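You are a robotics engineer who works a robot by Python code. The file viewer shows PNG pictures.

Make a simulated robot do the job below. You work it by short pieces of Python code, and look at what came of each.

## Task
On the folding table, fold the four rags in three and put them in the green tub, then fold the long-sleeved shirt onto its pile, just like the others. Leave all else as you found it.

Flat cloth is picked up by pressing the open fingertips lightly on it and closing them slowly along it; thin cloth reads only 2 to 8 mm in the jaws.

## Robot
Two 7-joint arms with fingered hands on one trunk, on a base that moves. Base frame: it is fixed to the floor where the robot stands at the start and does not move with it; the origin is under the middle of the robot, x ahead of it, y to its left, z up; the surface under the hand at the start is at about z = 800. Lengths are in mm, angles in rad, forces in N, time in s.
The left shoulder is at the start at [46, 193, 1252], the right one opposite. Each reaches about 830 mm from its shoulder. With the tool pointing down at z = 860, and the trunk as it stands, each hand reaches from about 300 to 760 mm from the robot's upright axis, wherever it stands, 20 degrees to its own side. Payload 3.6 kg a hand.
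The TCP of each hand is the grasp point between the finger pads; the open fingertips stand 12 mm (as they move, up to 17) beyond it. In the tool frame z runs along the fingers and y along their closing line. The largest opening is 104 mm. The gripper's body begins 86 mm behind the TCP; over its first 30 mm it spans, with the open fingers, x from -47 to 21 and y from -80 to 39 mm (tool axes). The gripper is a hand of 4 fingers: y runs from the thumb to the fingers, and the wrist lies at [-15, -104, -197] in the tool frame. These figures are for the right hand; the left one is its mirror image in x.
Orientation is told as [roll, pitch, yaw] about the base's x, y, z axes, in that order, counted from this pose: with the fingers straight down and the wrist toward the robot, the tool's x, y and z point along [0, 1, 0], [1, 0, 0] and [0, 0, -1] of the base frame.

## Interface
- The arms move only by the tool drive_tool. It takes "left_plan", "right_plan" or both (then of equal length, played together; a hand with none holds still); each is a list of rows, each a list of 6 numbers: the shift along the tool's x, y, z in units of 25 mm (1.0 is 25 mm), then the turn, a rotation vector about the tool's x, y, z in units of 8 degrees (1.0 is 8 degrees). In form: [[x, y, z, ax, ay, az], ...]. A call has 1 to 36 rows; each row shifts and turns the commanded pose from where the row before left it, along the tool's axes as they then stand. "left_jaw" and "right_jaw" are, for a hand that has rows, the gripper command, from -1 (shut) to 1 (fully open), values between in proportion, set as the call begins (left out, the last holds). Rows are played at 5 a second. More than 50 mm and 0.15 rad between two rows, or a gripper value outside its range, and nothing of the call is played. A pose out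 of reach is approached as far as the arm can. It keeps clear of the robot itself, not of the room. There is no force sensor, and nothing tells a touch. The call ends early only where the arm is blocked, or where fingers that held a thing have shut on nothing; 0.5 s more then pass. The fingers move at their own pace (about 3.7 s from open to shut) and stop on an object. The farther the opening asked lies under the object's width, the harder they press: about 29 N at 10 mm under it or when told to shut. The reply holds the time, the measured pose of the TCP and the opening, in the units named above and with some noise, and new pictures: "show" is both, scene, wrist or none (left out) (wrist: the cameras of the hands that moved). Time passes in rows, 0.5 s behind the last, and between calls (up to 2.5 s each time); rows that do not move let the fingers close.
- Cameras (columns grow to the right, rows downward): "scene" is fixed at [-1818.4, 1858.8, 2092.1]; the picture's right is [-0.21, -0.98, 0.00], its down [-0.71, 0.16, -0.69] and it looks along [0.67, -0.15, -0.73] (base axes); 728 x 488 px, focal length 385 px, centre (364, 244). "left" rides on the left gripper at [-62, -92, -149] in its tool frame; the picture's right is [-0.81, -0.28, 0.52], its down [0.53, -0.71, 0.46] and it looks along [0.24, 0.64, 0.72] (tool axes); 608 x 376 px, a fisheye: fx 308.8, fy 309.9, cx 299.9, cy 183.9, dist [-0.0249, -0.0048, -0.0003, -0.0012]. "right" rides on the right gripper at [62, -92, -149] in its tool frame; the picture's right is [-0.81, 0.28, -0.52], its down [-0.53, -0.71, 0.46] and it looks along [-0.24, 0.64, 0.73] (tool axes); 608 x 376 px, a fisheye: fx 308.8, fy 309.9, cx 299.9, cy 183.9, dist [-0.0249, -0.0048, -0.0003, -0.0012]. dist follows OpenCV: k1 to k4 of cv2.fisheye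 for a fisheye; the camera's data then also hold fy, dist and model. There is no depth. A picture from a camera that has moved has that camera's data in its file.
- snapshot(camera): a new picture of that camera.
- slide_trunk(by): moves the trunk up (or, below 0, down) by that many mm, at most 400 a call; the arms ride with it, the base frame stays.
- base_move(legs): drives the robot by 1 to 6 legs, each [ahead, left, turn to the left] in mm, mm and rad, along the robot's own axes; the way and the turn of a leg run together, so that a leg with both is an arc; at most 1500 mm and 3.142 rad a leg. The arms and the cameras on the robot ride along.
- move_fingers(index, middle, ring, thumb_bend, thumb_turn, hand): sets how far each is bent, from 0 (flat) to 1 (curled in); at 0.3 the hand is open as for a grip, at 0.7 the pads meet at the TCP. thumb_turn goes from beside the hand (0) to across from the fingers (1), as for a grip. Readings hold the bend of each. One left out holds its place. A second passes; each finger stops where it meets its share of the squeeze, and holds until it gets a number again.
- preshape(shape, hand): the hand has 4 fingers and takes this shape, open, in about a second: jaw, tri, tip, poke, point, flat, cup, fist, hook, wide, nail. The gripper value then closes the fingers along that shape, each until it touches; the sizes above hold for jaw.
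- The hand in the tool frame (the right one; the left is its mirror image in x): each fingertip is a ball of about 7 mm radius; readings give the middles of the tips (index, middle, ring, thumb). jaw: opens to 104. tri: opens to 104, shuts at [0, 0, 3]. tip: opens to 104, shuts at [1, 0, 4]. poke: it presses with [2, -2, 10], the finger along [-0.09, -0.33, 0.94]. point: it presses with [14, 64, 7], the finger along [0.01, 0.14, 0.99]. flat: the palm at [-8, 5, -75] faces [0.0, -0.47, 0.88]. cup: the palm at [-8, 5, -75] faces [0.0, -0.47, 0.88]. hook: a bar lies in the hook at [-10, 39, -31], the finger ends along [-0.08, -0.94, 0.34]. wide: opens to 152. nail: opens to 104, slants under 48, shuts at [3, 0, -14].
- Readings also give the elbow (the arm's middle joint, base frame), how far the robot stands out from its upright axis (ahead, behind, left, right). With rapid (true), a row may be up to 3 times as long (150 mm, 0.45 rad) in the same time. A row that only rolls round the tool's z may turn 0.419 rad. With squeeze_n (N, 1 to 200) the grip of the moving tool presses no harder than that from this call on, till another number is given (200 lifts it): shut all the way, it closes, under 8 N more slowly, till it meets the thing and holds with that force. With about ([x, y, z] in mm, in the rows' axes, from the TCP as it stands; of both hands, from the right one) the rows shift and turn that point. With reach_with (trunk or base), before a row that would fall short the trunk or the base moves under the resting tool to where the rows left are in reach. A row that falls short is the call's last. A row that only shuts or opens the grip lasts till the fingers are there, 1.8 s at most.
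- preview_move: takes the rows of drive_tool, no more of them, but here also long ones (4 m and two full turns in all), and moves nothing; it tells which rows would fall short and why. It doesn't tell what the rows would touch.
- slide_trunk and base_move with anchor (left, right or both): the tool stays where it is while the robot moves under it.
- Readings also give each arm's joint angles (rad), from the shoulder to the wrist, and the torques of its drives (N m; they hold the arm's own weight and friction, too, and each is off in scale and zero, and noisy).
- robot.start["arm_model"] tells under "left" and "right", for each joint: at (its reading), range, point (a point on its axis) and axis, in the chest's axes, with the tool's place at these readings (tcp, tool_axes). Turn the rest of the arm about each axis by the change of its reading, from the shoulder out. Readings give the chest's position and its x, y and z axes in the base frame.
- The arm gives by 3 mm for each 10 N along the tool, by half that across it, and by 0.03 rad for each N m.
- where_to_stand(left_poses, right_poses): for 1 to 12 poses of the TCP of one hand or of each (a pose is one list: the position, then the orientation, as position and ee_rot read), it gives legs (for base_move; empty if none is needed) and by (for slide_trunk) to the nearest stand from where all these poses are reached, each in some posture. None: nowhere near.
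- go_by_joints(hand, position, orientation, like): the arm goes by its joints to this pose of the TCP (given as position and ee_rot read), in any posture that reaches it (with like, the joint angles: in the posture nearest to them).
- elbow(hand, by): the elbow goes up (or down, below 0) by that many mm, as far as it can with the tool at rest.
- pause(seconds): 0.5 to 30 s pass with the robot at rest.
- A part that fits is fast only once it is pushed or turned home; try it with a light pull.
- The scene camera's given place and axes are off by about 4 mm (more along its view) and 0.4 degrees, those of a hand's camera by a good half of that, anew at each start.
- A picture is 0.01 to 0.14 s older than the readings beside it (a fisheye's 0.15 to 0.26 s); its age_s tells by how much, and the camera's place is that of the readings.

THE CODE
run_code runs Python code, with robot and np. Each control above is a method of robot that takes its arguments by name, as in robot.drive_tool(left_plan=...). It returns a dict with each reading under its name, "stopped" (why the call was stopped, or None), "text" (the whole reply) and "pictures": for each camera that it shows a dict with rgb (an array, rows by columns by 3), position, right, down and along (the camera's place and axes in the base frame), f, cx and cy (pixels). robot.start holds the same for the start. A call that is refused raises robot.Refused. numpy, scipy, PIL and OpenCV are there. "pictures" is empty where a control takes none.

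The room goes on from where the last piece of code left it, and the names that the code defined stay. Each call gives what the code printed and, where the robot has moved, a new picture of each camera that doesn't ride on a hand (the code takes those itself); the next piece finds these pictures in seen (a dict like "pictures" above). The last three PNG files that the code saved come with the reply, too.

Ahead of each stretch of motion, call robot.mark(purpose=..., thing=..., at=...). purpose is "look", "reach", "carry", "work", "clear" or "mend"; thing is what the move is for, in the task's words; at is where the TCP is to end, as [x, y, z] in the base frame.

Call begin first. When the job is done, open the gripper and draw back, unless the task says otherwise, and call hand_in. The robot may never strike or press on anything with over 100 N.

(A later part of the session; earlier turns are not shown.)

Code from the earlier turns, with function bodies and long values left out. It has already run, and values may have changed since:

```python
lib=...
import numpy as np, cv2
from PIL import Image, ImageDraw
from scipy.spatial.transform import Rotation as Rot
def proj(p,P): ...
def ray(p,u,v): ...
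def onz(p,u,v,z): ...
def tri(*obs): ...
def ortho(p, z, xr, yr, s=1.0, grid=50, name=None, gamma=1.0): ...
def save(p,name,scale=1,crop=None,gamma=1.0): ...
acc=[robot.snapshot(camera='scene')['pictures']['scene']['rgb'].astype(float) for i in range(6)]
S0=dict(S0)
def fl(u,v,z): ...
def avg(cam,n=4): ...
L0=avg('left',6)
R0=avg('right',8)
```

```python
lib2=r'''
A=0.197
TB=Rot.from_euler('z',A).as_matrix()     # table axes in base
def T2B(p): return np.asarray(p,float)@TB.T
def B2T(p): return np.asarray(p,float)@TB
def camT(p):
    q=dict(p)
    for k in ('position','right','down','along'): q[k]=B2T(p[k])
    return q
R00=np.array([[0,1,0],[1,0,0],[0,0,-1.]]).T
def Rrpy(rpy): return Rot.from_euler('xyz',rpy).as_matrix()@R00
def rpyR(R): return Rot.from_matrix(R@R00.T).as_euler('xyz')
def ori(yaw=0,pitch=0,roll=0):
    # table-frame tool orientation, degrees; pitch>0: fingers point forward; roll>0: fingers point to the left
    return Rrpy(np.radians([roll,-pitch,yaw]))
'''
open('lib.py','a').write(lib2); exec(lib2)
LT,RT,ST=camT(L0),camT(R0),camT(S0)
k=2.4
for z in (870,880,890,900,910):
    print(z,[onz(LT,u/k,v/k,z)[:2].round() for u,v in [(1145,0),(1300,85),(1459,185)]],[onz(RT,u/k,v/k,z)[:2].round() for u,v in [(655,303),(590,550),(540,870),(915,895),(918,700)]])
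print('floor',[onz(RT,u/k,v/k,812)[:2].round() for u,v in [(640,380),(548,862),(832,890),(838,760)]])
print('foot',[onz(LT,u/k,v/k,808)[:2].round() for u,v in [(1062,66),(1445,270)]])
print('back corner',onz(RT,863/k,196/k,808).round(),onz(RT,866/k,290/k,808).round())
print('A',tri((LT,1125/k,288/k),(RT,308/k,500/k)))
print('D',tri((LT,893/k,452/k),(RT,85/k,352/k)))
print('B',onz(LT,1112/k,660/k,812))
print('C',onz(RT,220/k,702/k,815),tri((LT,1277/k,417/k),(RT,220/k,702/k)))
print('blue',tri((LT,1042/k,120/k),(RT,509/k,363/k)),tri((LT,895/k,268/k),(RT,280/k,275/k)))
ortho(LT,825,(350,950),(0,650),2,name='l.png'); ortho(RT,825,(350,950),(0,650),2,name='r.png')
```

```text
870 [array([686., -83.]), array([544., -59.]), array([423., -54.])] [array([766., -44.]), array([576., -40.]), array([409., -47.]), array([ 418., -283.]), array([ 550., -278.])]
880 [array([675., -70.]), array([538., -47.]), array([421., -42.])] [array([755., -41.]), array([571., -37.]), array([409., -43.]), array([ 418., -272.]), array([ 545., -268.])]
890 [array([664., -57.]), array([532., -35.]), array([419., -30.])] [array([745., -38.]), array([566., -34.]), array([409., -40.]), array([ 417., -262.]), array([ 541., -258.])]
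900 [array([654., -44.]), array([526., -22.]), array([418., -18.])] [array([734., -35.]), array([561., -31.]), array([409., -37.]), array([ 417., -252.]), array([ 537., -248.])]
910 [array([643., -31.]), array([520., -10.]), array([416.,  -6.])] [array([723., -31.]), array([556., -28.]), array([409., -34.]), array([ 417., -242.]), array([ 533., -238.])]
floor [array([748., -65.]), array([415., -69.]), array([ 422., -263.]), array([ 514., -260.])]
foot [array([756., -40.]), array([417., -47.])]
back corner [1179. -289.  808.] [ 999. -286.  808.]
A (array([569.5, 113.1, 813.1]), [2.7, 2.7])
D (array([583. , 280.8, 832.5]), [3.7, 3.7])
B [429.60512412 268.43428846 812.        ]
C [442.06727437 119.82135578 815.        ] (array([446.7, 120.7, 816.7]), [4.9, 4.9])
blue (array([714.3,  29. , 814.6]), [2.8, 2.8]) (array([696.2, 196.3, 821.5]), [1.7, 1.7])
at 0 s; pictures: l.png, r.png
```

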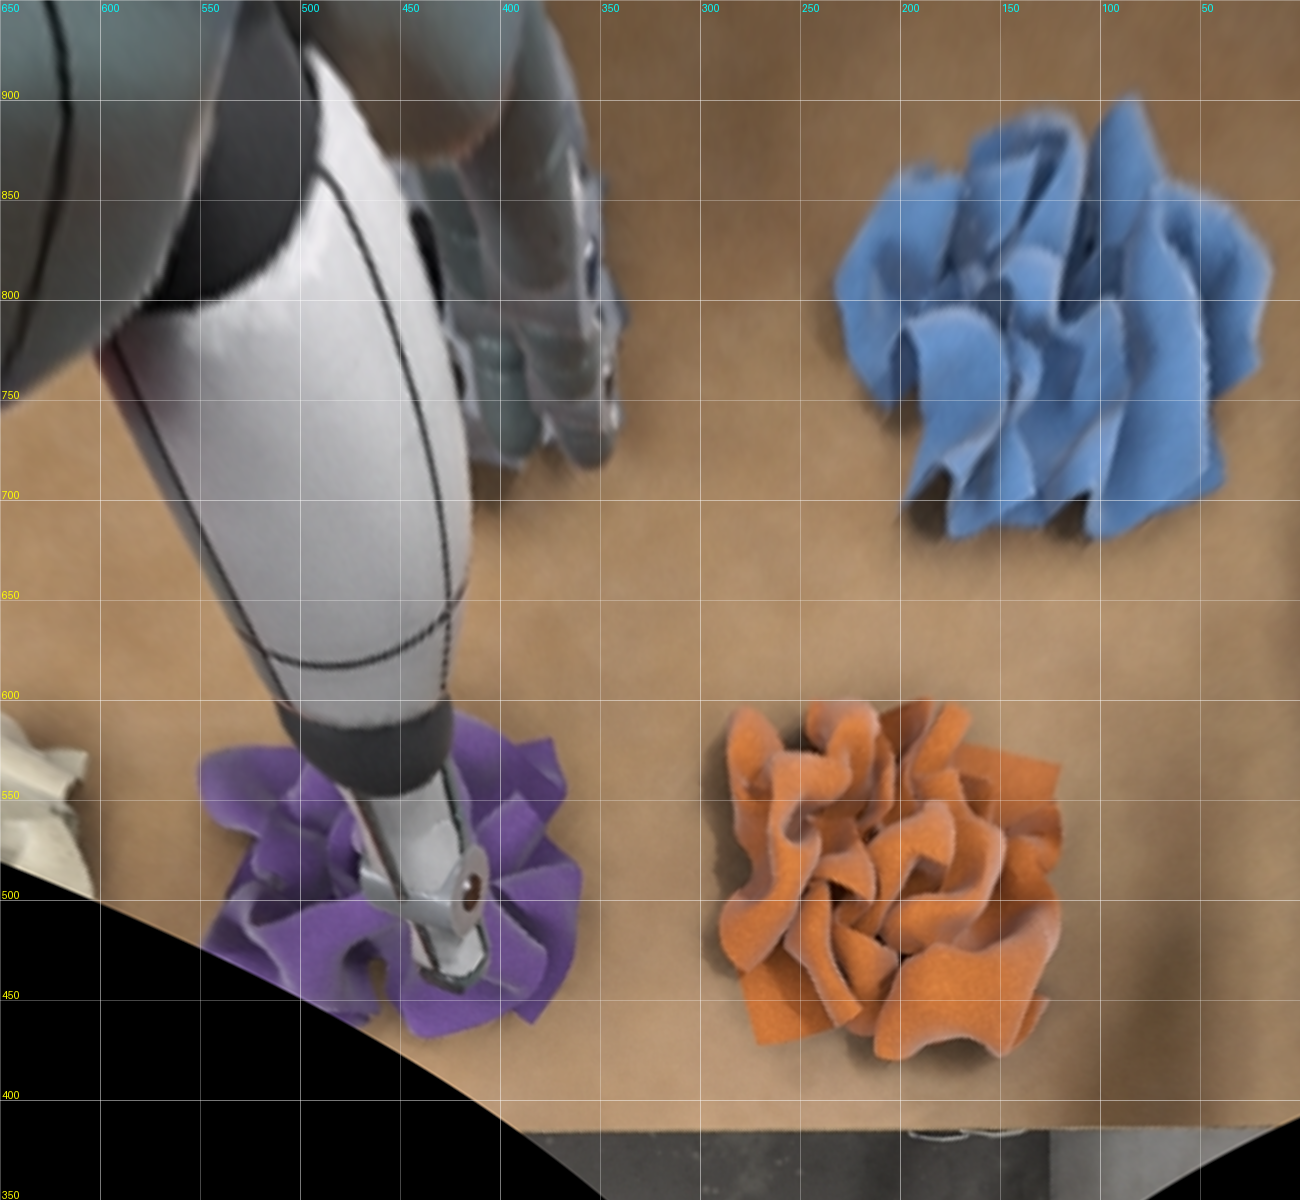

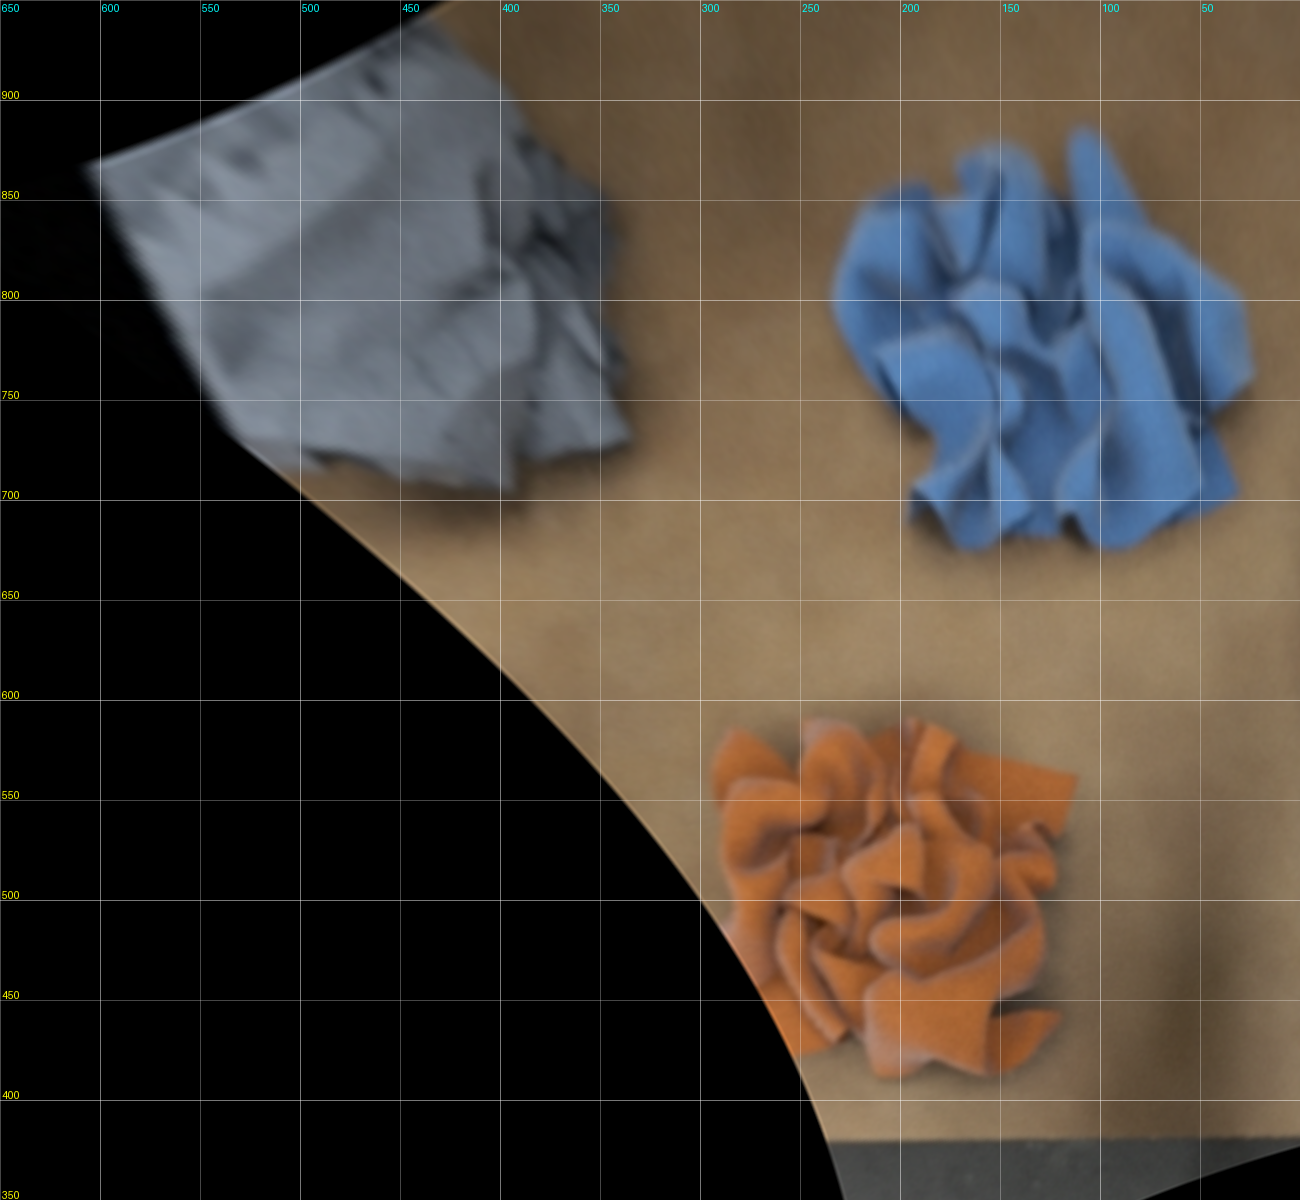

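```python
lib3=r'''
from scipy.spatial.transform import Slerp, RotationSpline
from scipy.interpolate import PchipInterpolator
ST8={}
def upd(r,sync=()):
    for k,v in r.items():
        if k not in ('pictures','text'): ST8[k]=v
    for h in sync: CMD[h]=meas(h)
    return r
def meas(h): return (B2T(ST8[h+'_position']), TB.T@Rrpy(ST8[h+'_ee_rot']))
def ypr(R):
    e=np.degrees(rpyR(R)); return np.round([e[2],-e[1],e[0]],1)
def baseT():
    x,y,h=ST8['robot x, y, heading']; p=B2T([x,y,0]); return np.array([p[0],p[1],h-A])
CMD={}
def stat(r=None):
    if r is not None and r.get('stopped'): print('STOPPED:',r['stopped'])
    for h in ('left','right'):
        p,R=meas(h); print(h,p.round(1),'ypr',ypr(R),'err',(p-CMD[h][0]).round(1),'w',ST8[h+'_gripper_width'],'elbow',B2T(ST8[h+'_elbow']).round(),'q',np.round(ST8[h+'_joint angles'],2))
    print('t',ST8['time_s'],'base',baseT().round(3),'chest',B2T(ST8['chest position']).round())
def interp(h,wps,ns,ease=True):
    # wps: list of (pos,R or None); ns: rows for each leg
    P=[CMD[h][0]]; Rs=[CMD[h][1]]
    for w in wps:
        P.append(np.array(w[0],float) if w[0] is not None else P[-1]); Rs.append(w[1] if len(w)>1 and w[1] is not None else Rs[-1])
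    t=np.r_[0,np.cumsum(ns)].astype(float); N=int(t[-1]); tt=np.arange(1,N+1)
    P=np.array(P)
    if ease:
        f=PchipInterpolator(np.r_[-1,t,N+1],np.vstack([P[0],P,P[-1]])); pos=f(tt)
    else: pos=np.stack([np.interp(tt,t,P[:,i]) for i in range(3)],1)
    rot=Slerp(t,Rot.from_matrix(np.array(Rs)))(tt).as_matrix()
    return list(zip(pos,rot))
def torows(h,poses,start=None):
    p,R=start or CMD[h]; rows=[]
    for q,Q in poses:
        rows.append(list(np.r_[R.T@(q-p)/25, Rot.from_matrix(R.T@Q).as_rotvec()/np.radians(8)].astype(float))); p,R=q,Q
    return rows
def autons(hw,v,w):
    n=None
    for h,wps in hw.items():
        p,R=CMD[h]; m=[]
        for x in wps:
            q=np.array(x[0],float) if x[0] is not None else p; Q=x[1] if len(x)>1 and x[1] is not None else R
            m.append(max(1,int(np.ceil(np.linalg.norm(q-p)/v)),int(np.ceil(Rot.from_matrix(R.T@Q).magnitude()/w)))); p,R=q,Q
        n=m if n is None else list(np.maximum(n,m))
    return n
def go(L=None,R=None,ns=None,v=28,w=0.13,lj=None,rj=None,preview=False,ease=True,quiet=False,**kw):
    hw={h:x for h,x in (('left',L),('right',R)) if x is not None}
    if ns is None: ns=autons(hw,v,w)
    ps={h:interp(h,x,ns,ease) for h,x in hw.items()}
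    return play(ps,lj,rj,preview,quiet,**kw)
def play(ps,lj=None,rj=None,preview=False,quiet=False,**kw):
    rows={h+'_plan':torows(h,x) for h,x in ps.items()}
    N=len(list(ps.values())[0])
    if preview:
        r=robot.preview_move(**{k:x[:36] for k,x in rows.items()}); print(N,'rows:',r['text'][:900]); return r
    if not kw.get('rapid'):
        for x in rows.values():
            x=np.array(x); assert np.linalg.norm(x[:,:3],axis=1).max()<=2.0 and np.linalg.norm(x[:,3:],axis=1).max()*np.radians(8)<=0.15,'row too long'
    if lj is not None: kw['left_jaw']=float(lj)
    if rj is not None: kw['right_jaw']=float(rj)
    for i in range(0,N,36):
        r=upd(robot.drive_tool(**{k:x[i:i+36] for k,x in rows.items()},**kw))
        ST8['last']=r['text']
        if r['stopped']:
            print(r['text'][:600])
            for h in ps: CMD[h]=meas(h)
            break
        for h in ps: CMD[h]=ps[h][min(i+36,N)-1]
    if not quiet: stat(r)
    return r
def jaw(wd): return float(np.clip(2*wd/104-1,-1,1))
def mark(purpose,thing,at): robot.mark(purpose=purpose,thing=thing,at=[float(x) for x in T2B(at).round()])
def leg_to(u,v,hd,frm=None):
    b=baseT() if frm is None else frm; th=hd-b[2]; d=np.array([u-b[0],v-b[1]]); a=-(b[2]+th/2)
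    d=np.array([[np.cos(a),-np.sin(a)],[np.sin(a),np.cos(a)]])@d/np.sinc(th/2/np.pi)
    return [float(d[0]),float(d[1]),float(th)]
def base_to(u,v,hd=0,**kw):
    r=upd(robot.base_move(legs=[leg_to(u,v,hd)],**kw),sync=('left','right')); ST8['last']=r['text']; stat(r); return r
def pic(cam,n=4):
    ps=[robot.snapshot(camera=cam)['pictures'][cam] for i in range(n)]
    p=dict(ps[-1]); p['rgb']=np.mean([q['rgb'].astype(float) for q in ps],0).round().astype(np.uint8)
    for k in ('position','right','down','along'): p[k]=np.mean([q[k] for q in ps],0)
    return camT(p)
AM=robot.start['arm_model']
def fk(h,q):
    m=AM[h]; R=np.eye(3); t=np.zeros(3); pts=[]; axs=[]
    for i in range(7):
        a=np.array(m['axis'][i]); a=a/np.linalg.norm(a); p=np.array(m['point'][i])
        pts.append(R@p+t); axs.append(R@a)
        Ri=Rot.from_rotvec(a*(q[i]-m['at'][i])).as_matrix()
        t=R@(p-Ri@p)+t; R=R@Ri
    return R@np.array(m['tcp'])+t, R@np.array(m['tool_axes']).T, np.array(pts), np.array(axs)
def chestT(): return B2T(ST8['chest position']), TB.T@np.array(ST8['chest axes']).T
def ik(h,p,R,q0=None,chest=None):
    from scipy.optimize import least_squares
    c,C=chest or chestT(); pl=C.T@(np.array(p,float)-c); Rl=C.T@R
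    rg=np.array(AM[h]['range']); q0=np.clip(np.array(ST8[h+'_joint angles'] if q0 is None else q0),rg[:,0]+1e-3,rg[:,1]-1e-3)
    def f(q):
        a,B,_,_=fk(h,q); return np.r_[(a-pl)/10,Rot.from_matrix(B@Rl.T).as_rotvec()*20,(q-q0)*0.05]
    s=least_squares(f,q0,bounds=(rg[:,0],rg[:,1])); e=f(s.x)
    return s.x, np.linalg.norm(e[:3])*10+np.linalg.norm(e[3:6])*10, fk(h,s.x)[2]@C.T+c
'''
open('lib.py','a').write(lib3); exec(lib3)
upd(robot.start,sync=('left','right')); stat()
mark('reach','orange rag',(530,290,1059))
r=base_to(60,200,0); print(r['text'])
L1=pic('left'); R1=pic('right',6); save(L1,'l.png',2); save(R1,'r.png',2,gamma=.8)
```

```text
left [ 469.1  344.4 1015.2] ypr [-11.3  -0.2  -0.1] err [0. 0. 0.] w 103.7 elbow [ 125.  429. 1067.] q [ 0.17  0.89  0.58  2.09  1.01 -1.51  0.09]
right [ 484.1  -15.7 1059.5] ypr [-11.3  -0.    0. ] err [0. 0. 0.] w 103.7 elbow [ 274. -222. 1090.] q [ 1.31 -0.02 -0.93  1.81  0.27 -2.01  1.02]
t 0.0 base [ 4.059  0.923 -0.196] chest [  26.   -5. 1258.]
left [ 445.4  635.8 1015.1] ypr [ 0.5 -0.2 -0.1] err [0. 0. 0.] w 103.7 elbow [  92.  648. 1067.] q [ 0.17  0.89  0.58  2.09  1.01 -1.51  0.09]
right [ 533.9  286.4 1059.5] ypr [ 0.5 -0.   0. ] err [0. 0. 0.] w 103.7 elbow [ 371.   41. 1090.] q [ 1.31 -0.02 -0.93  1.81  0.27 -2.01  1.02]
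t 2.8 base [5.5420e+01 2.0563e+02 9.0000e-03] chest [  84.  203. 1258.]
time_s: 2.8
left_position: [312.3, 710.7, 1015.1]
left_ee_rot: [-0.002, 0.004, 0.206]
left_gripper_width: 103.7
left_shape: jaw
left_bend: [0.3, 0.3, 0.3, 0.3, 0.97]
left_fingertips: [[-6.8, 58.5, 3.4], [10.7, 58.8, 3.4], [28.3, 59.4, 0.5], [-0.3, -58.7, 2.0]]
left_joint angles: [0.169, 0.892, 0.578, 2.089, 1.011, -1.511, 0.089]
left_joint torques: [6.01, 9.27, 4.19, 3.12, 0.01, 0.51, 0.07]
left_elbow: [-37.0, 653.0, 1067.0]
right_position: [467.5, 385.4, 1059.5]
right_ee_rot: [0.0, 0.0, 0.206]
right_gripper_width: 103.7
right_shape: jaw
right_bend: [0.3, 0.3, 0.3, 0.3, 0.97]
right_fingertips: [[6.2, 57.6, 4.0], [-10.7, 58.9, 4.8], [-27.6, 58.9, -0.3], [-0.1, -58.9, 1.6]]
right_joint angles: [1.307, -0.016, -0.927, 1.812, 0.274, -2.009, 1.021]
right_joint torques: [13.5, -2.89, 4.73, 1.98, -0.46, 0.37, -0.04]
right_elbow: [356.0, 113.0, 1090.0]
trunk travel left (down, up): [-477.0, 59.0]
robot x, y, heading: [14.1, 212.5, 0.206]
stands out: [550.0, 260.0, 520.0, 260.0]
chest position: [42.4, 215.3, 1258.4]
chest axes: [[0.9236, 0.1933, -0.3311], [-0.2049, 0.9788, -0.0003], [0.324, 0.0682, 0.9436]]
at 3 s; pictures: scene, l.png, r.png
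```

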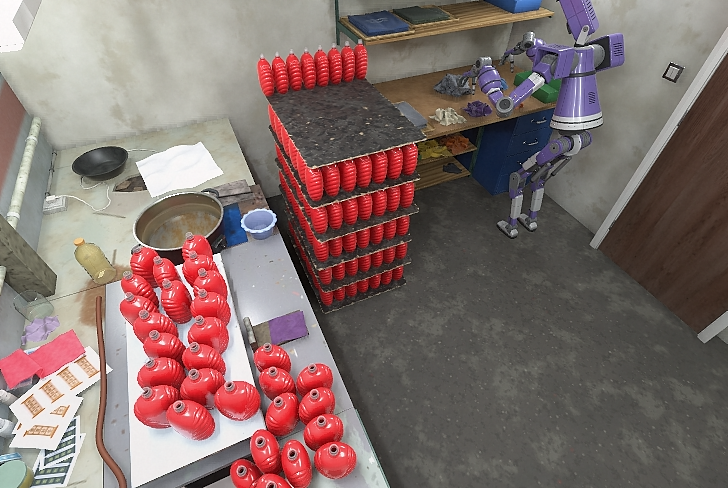

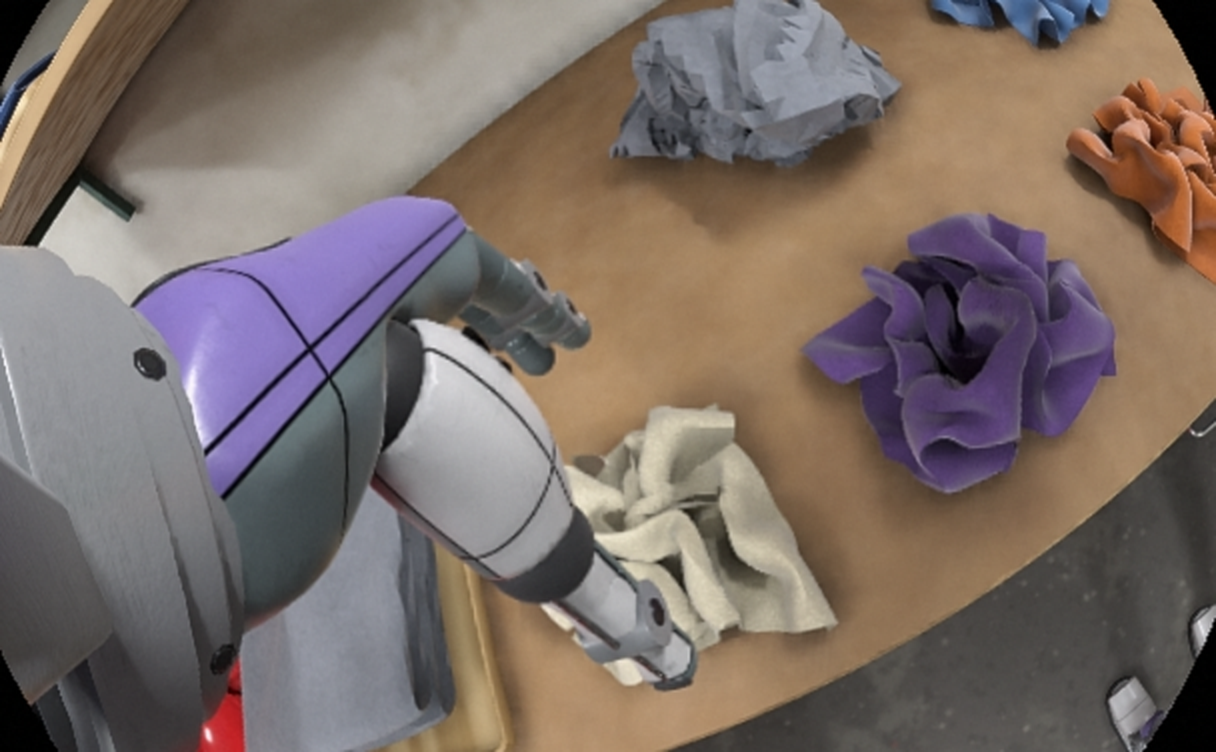

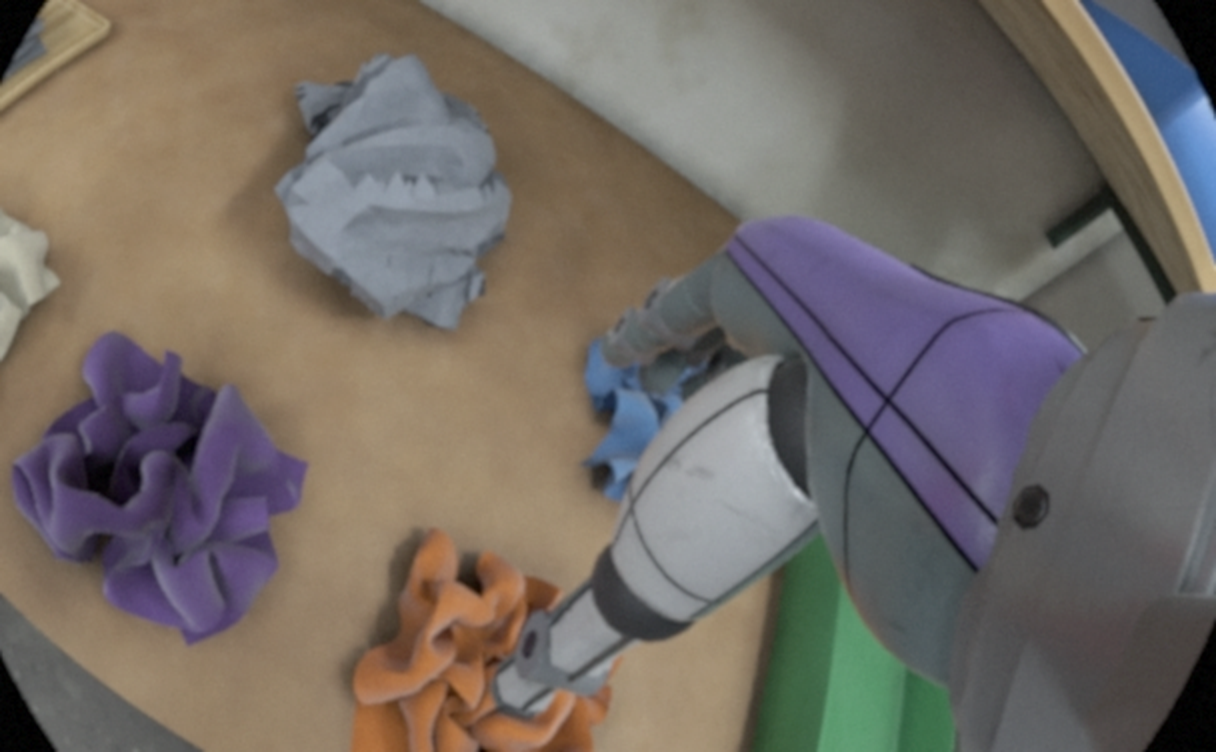

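```python
Lw=[((447,256,885),ori(-25))]; Rw=[((458,130,885),ori(25))]
go(Lw,Rw,ns=[14],preview=True)
for h,w in (('left',Lw),('right',Rw)):
    q,e,pts=ik(h,*w[0]); print(h,q.round(2),round(e,1),pts[3].round())
```

```text
14 rows: every row is in reach
left fingertips at the last pose, as now bent (base frame): [[444.0, 319.0, 882.0], [449.0, 335.0, 881.0], [453.0, 351.0, 885.0], [331.0, 352.0, 883.0]]
right fingertips at the last pose, as now bent (base frame): [[467.0, 256.0, 882.0], [478.0, 243.0, 881.0], [488.0, 229.0, 885.0], [376.0, 182.0, 883.0]]
left [ 0.4   0.24 -0.47  2.22  0.18 -1.51  0.16] 0.0 [146. 456. 948.]
right [ 0.83  0.74 -0.98  2.22  0.4  -1.29  0.75] 0.0 [ 237. -182. 1043.]
at 3 s; pictures: scene
```

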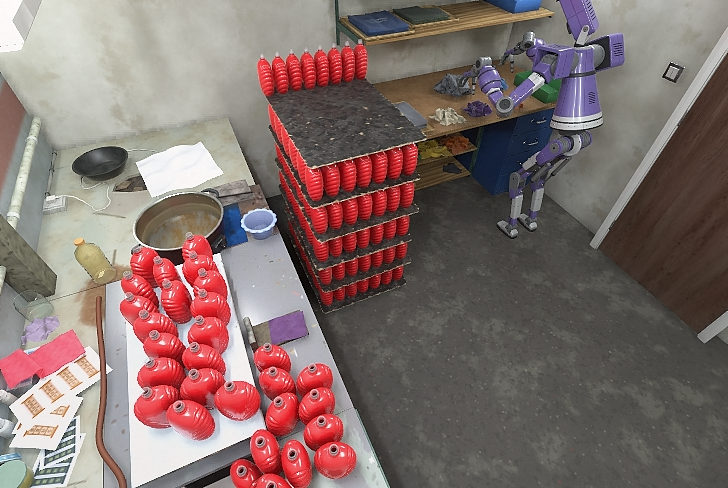

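```python
mark('reach','orange rag',(447,256,885))
r=go(Lw,Rw,ns=[14],lj=jaw(32),rj=jaw(32))
print(ST8['left_fingertips'],ST8['right_fingertips'],ST8['left_bend'])
L2=pic('left'); R2=pic('right',6); save(L2,'l.png',2.4); save(R2,'r.png',2.4,gamma=.8)
```

```text
left [447.5 256.  885. ] ypr [-24.8   0.2   0.2] err [ 0.5 -0.  -0. ] w 32.7 elbow [167. 495. 962.] q [ 0.48  0.38 -0.59  2.22  0.23 -1.48  0.33]
right [458.  130.4 884.7] ypr [25.2  0.1  0.1] err [-0.   0.4 -0.3] w 30.5 elbow [ 250. -192. 1062.] q [ 0.93  0.79 -1.1   2.22  0.42 -1.25  0.83]
t 6.0 base [5.54590e+01 2.05826e+02 9.00000e-03] chest [  84.  203. 1258.]
[[-5.9, 22.4, 3.6], [10.5, 23.6, 4.2], [27.4, 24.3, -0.1], [-0.2, -24.3, 2.3]] [[5.8, 23.6, 3.8], [-10.9, 23.1, 4.1], [-27.1, 23.9, -0.4], [0.0, -24.6, 2.8]] [0.58, 0.57, 0.57, 0.57, 1.0]
at 6 s; pictures: scene, l.png, r.png
```

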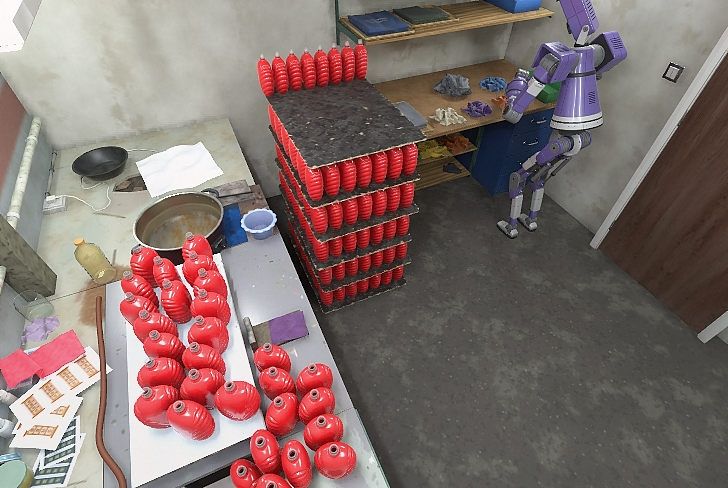

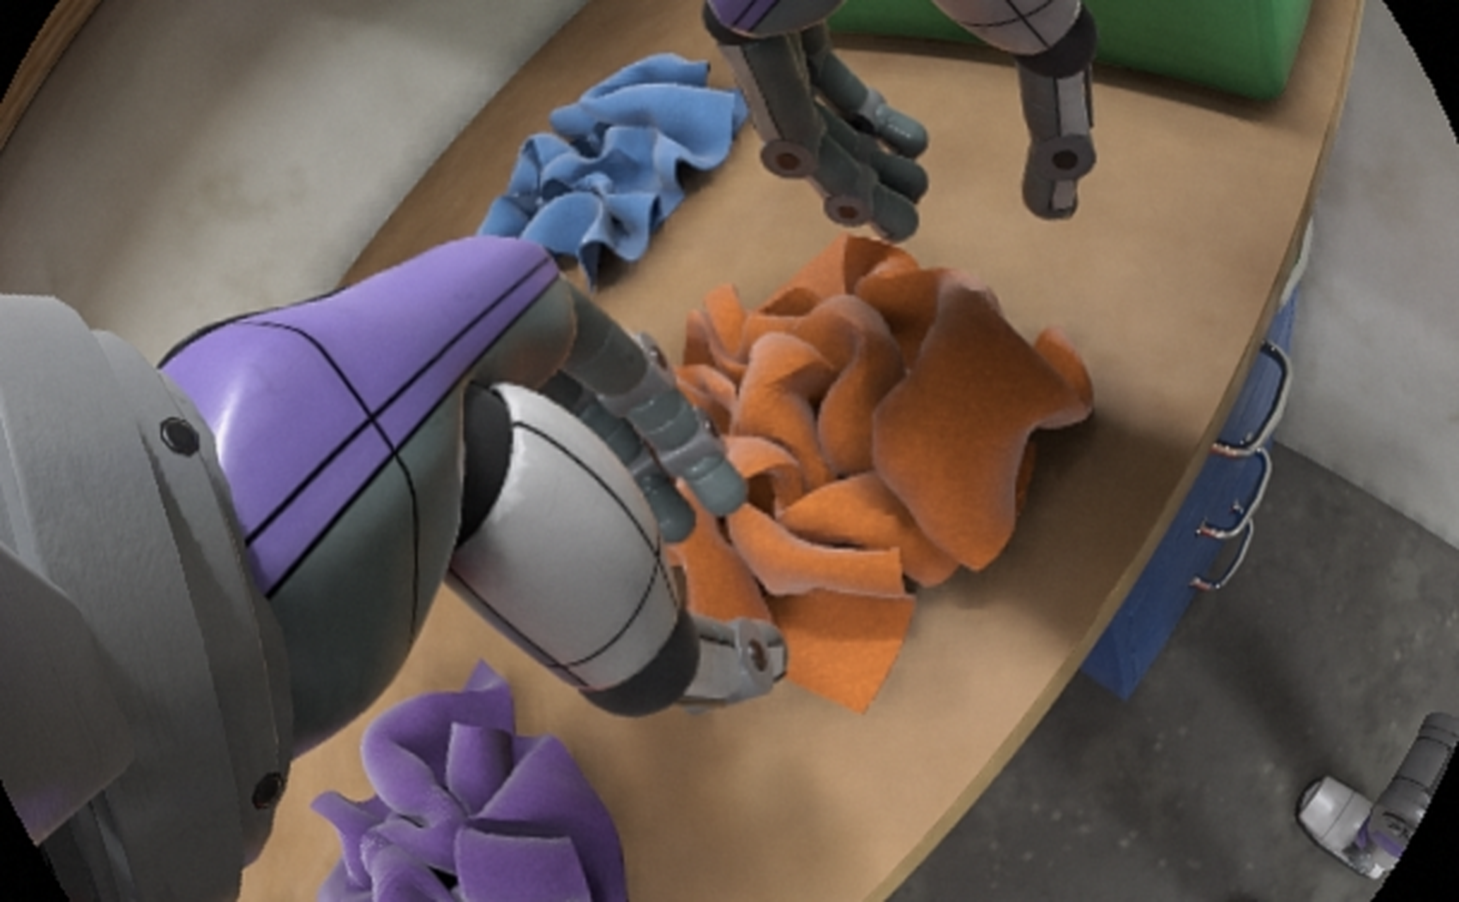

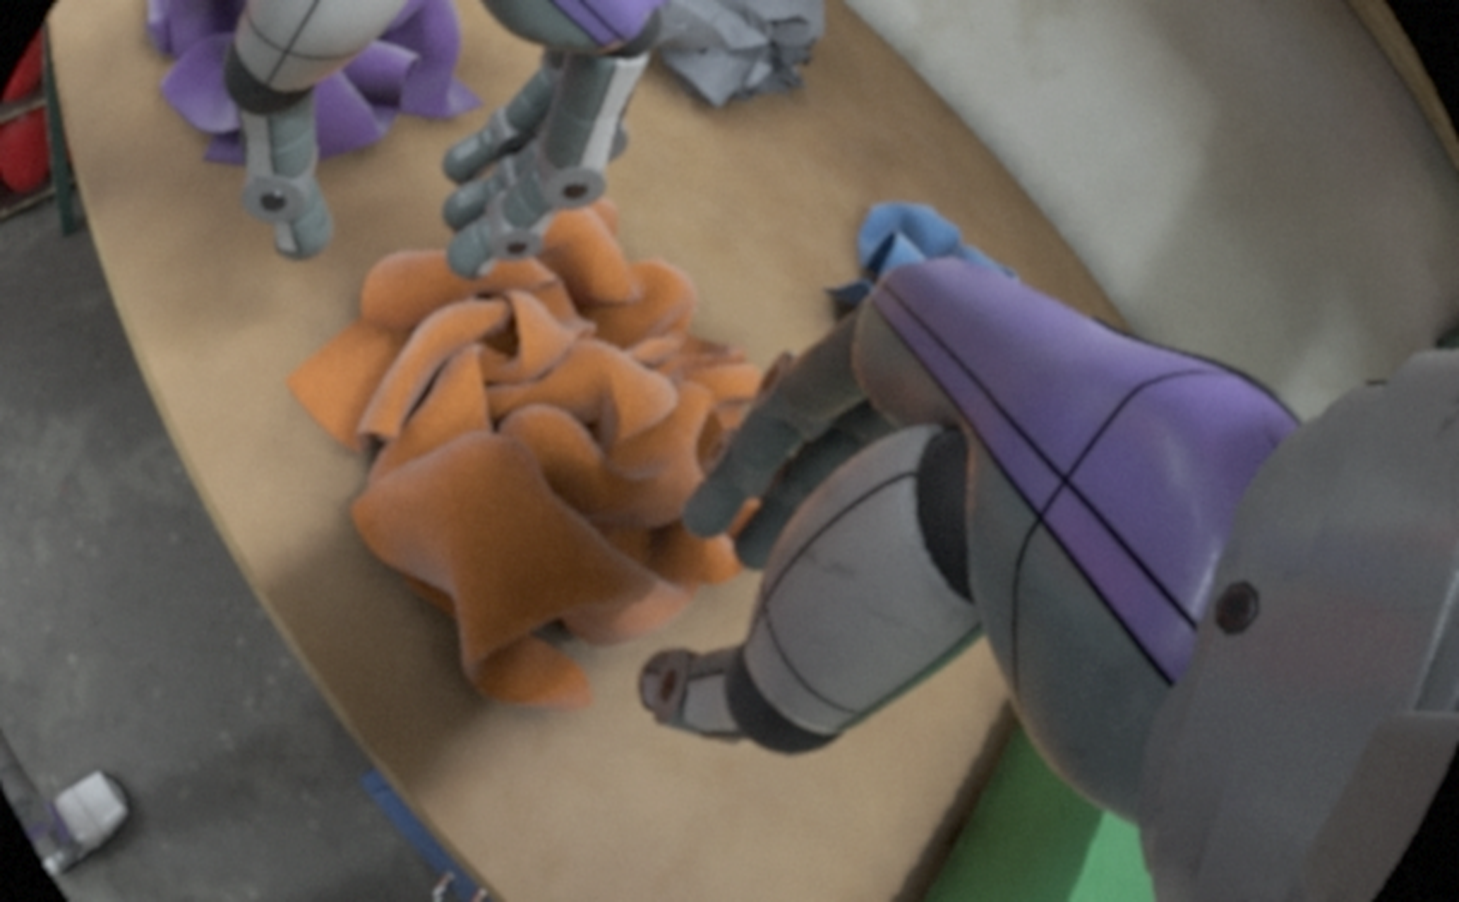

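```python
def T(*obs):  # (pic,u,v,scale)
    return tri(*[(p,u/k-.5+.5/k,v/k-.5+.5/k) for p,u,v,k in obs])
k=2.4
print('B',T((L2,865,713,k),(R2,287,381,k)),T((L2,865,713,k),(R2,287,381,k),(LT,1112,660,k)))
print('C',T((L2,1052,325,k),(R2,590,703,k)),T((L2,1052,325,k),(R2,590,703,k),(RT,220,702,k)))
print('curl',T((L2,1093,400,k),(R2,470,675,k)))
print('flap end',T((L2,900,549,k),(R2,383,440,k)),T((L2,905,595,k),(R2,360,432,k)))
print('hump',T((L2,980,570,k),(R2,353,515,k)))
print('purple corner',T((L2,484,659,k),(R2,483,103,k)))
print('purple corner2',T((L1,1117,375,2),(R1,190,645,2),(R2,205,160,k)))
print('blue',T((L2,594,290,k),(R2,826,290,k)))
# table texture stereo
def ncc_z(p,q,xr,yr,zs):
    out=[]
    for z in zs:
        a=np.array(ortho(p,z,xr,yr,1,grid=0)).astype(float).mean(2); b=np.array(ortho(q,z,xr,yr,1,grid=0)).astype(float).mean(2)
        f=lambda x: cv2.GaussianBlur(np.log(x+1),(0,0),2)-cv2.GaussianBlur(np.log(x+1),(0,0),8)
        a=f(a)[12:-12,12:-12]; b=f(b)[12:-12,12:-12]; out.append((a*b).sum()/np.sqrt((a*a).sum()*(b*b).sum()))
    return np.round(out,2)
zs=np.arange(796,822,2); print(zs)
print(ncc_z(L2,R2,(388,470),(290,355),zs)); print(ncc_z(L2,R2,(388,500),(0,100),zs)); print(ncc_z(L1,R1,(590,690),(300,600),zs))
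ortho(L2,812,(370,620),(60,340),4,grid=20,name='l.png'); ortho(R2,812,(370,620),(60,340),4,grid=20,name='r.png')
```

```text
B (array([423.1, 266.3, 811.3]), [3.7, 3.7]) (array([427.4, 268.3, 805. ]), [2.0, 5.8, 3.9])
C (array([447.1, 121.3, 816. ]), [5.8, 5.8]) (array([444.5, 121.4, 818.7]), [7.3, 4.4, 3.0])
curl (array([412.5, 150.4, 836.7]), [3.6, 3.6])
flap end (array([431.8, 220. , 842.5]), [5.6, 5.6]) (array([429.7, 229.7, 829.7]), [3.6, 3.6])
hump (array([416.3, 209.8, 823.5]), [4.7, 4.7])
purple corner (array([568.2, 364. , 822. ]), [2.6, 2.6])
purple corner2 (array([436.4, 390.3, 803.4]), [5.5, 1.7, 4.0])
blue (array([686.4, 197.9, 819.9]), [2.2, 2.2])
[796 798 800 802 804 806 808 810 812 814 816 818 820]
[-0.07 -0.06 -0.05 -0.05 -0.05 -0.06 -0.06 -0.06 -0.05 -0.05 -0.05 -0.05
 -0.05]
[ 0.03  0.02  0.01 -0.   -0.01 -0.01 -0.    0.    0.01  0.02  0.02  0.03
  0.04]
[0.27 0.27 0.27 0.27 0.29 0.31 0.34 0.37 0.39 0.41 0.43 0.46 0.48]
at 6 s; pictures: l.png, r.png
```

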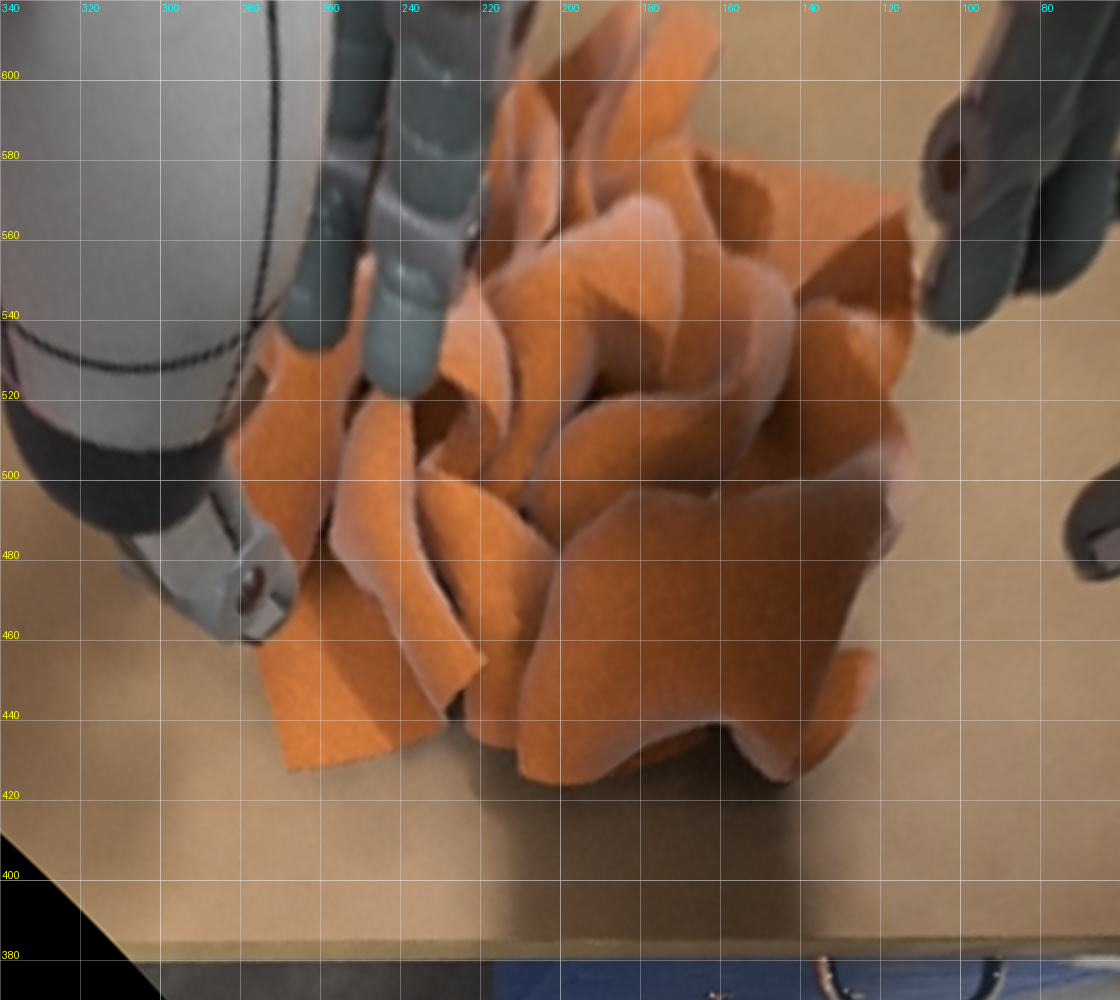

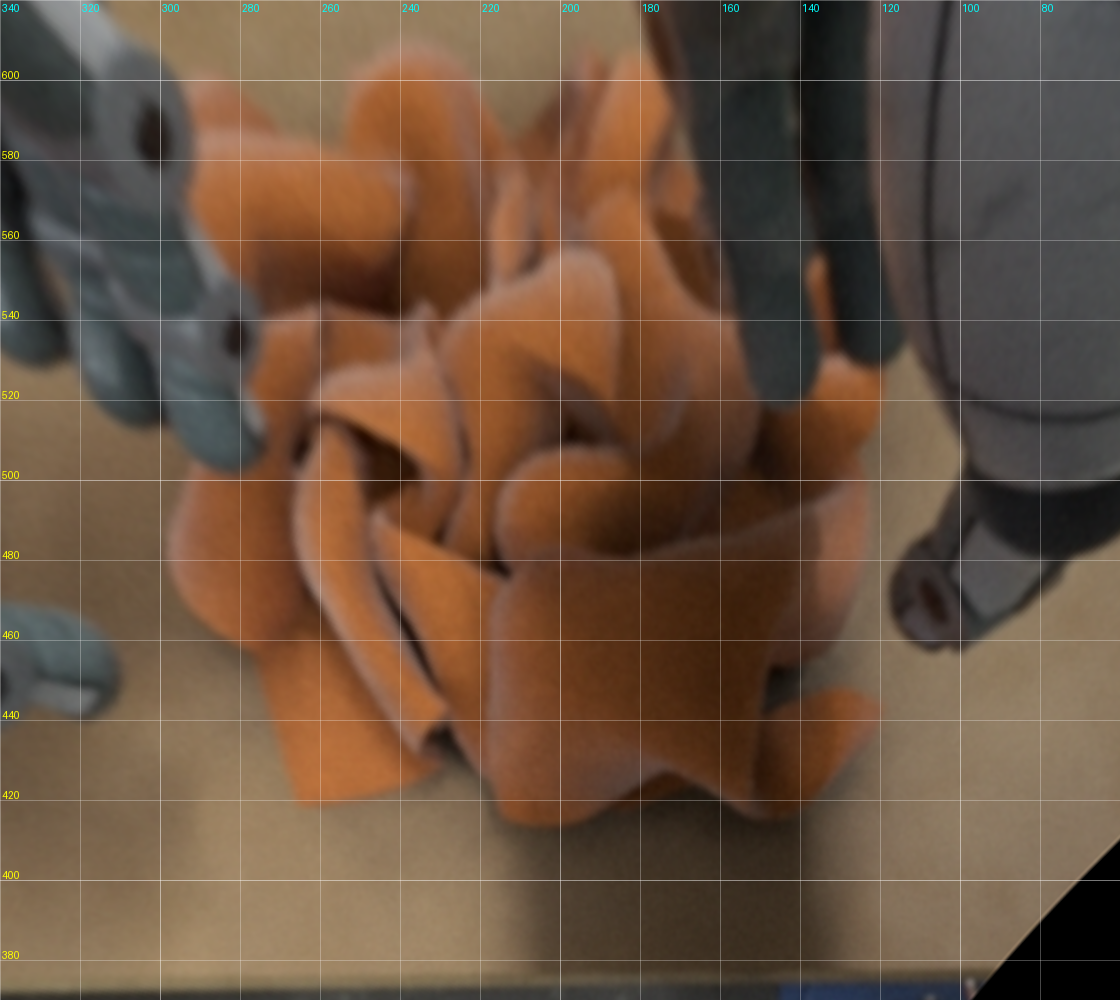

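```python
P={'L0':LT,'R0':RT,'L1':L1,'R1':R1,'L2':L2,'R2':R2}
def px(u,v,k): return np.array([(u+.5)/k-.5,(v+.5)/k-.5])
F={'B':[('L0',1112,660,2.4),('L2',865,713,2.4),('R2',287,381,2.4)],
'A':[('L0',1125,288,2.4),('R0',308,500,2.4),('L2',849,235,2.4)],
'b1':[('L0',1042,120,2.4),('R0',509,363,2.4)],
'b2':[('L0',895,268,2.4),('R0',280,275,2.4),('L2',594,290,2.4),('R2',826,290,2.4),('R1',586,464,2),('L1',1036,45,2)],
'p1':[('L0',779,579,2.4),('L2',484,659,2.4),('R2',483,103,2.4),('R1',307,463,2),('L1',990,213,2)],
'p2':[('L0',905,803,2.4),('L1',1117,375,2),('R1',190,645,2),('R2',205,160,2.4)],
's':[('R0',155,168,2.4),('L1',902,85,2),('R1',455,330,2),('R2',718,108,2.4)]}
def sheet(items,name,r=14,z=7,cols=7):
    W=2*r*z; I=Image.new('RGB',(cols*W,((len(items)-1)//cols+1)*W))
    for i,(lab,p,uv) in enumerate(items):
        M=np.array([[1/z,0,uv[0]-(W/2-.5)/z],[0,1/z,uv[1]-(W/2-.5)/z]])
        im=Image.fromarray(cv2.warpAffine(p['rgb'],M,(W,W),flags=cv2.INTER_CUBIC|cv2.WARP_INVERSE_MAP)); D=ImageDraw.Draw(im)
        c=W//2; D.line([(c-12,c),(c-3,c)],fill='red');D.line([(c+3,c),(c+12,c)],fill='red');D.line([(c,c-12),(c,c-3)],fill='red');D.line([(c,c+3),(c,c+12)],fill='red'); D.text((3,3),lab,fill='white')
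        I.paste(im,((i%cols)*W,(i//cols)*W))
    I.save(name)
sheet([(f+' '+o[0],P[o[0]],px(*o[1:])) for f in F for o in F[f]],'a.png')
def tips(h):
    p,R=meas(h); return np.array(ST8[h+'_fingertips'])@R.T+p
it=[]
for n,p in (('L2',L2),('R2',R2)):
    for h in ('left','right'):
        for i,t in enumerate(tips(h)): it.append((n+' '+h+str(i),p,proj(p,t)))
sheet(it,'b.png',r=25,z=4,cols=4)
TP2={h:tips(h) for h in ('left','right')}
```

```text
at 6 s; pictures: a.png, b.png
```

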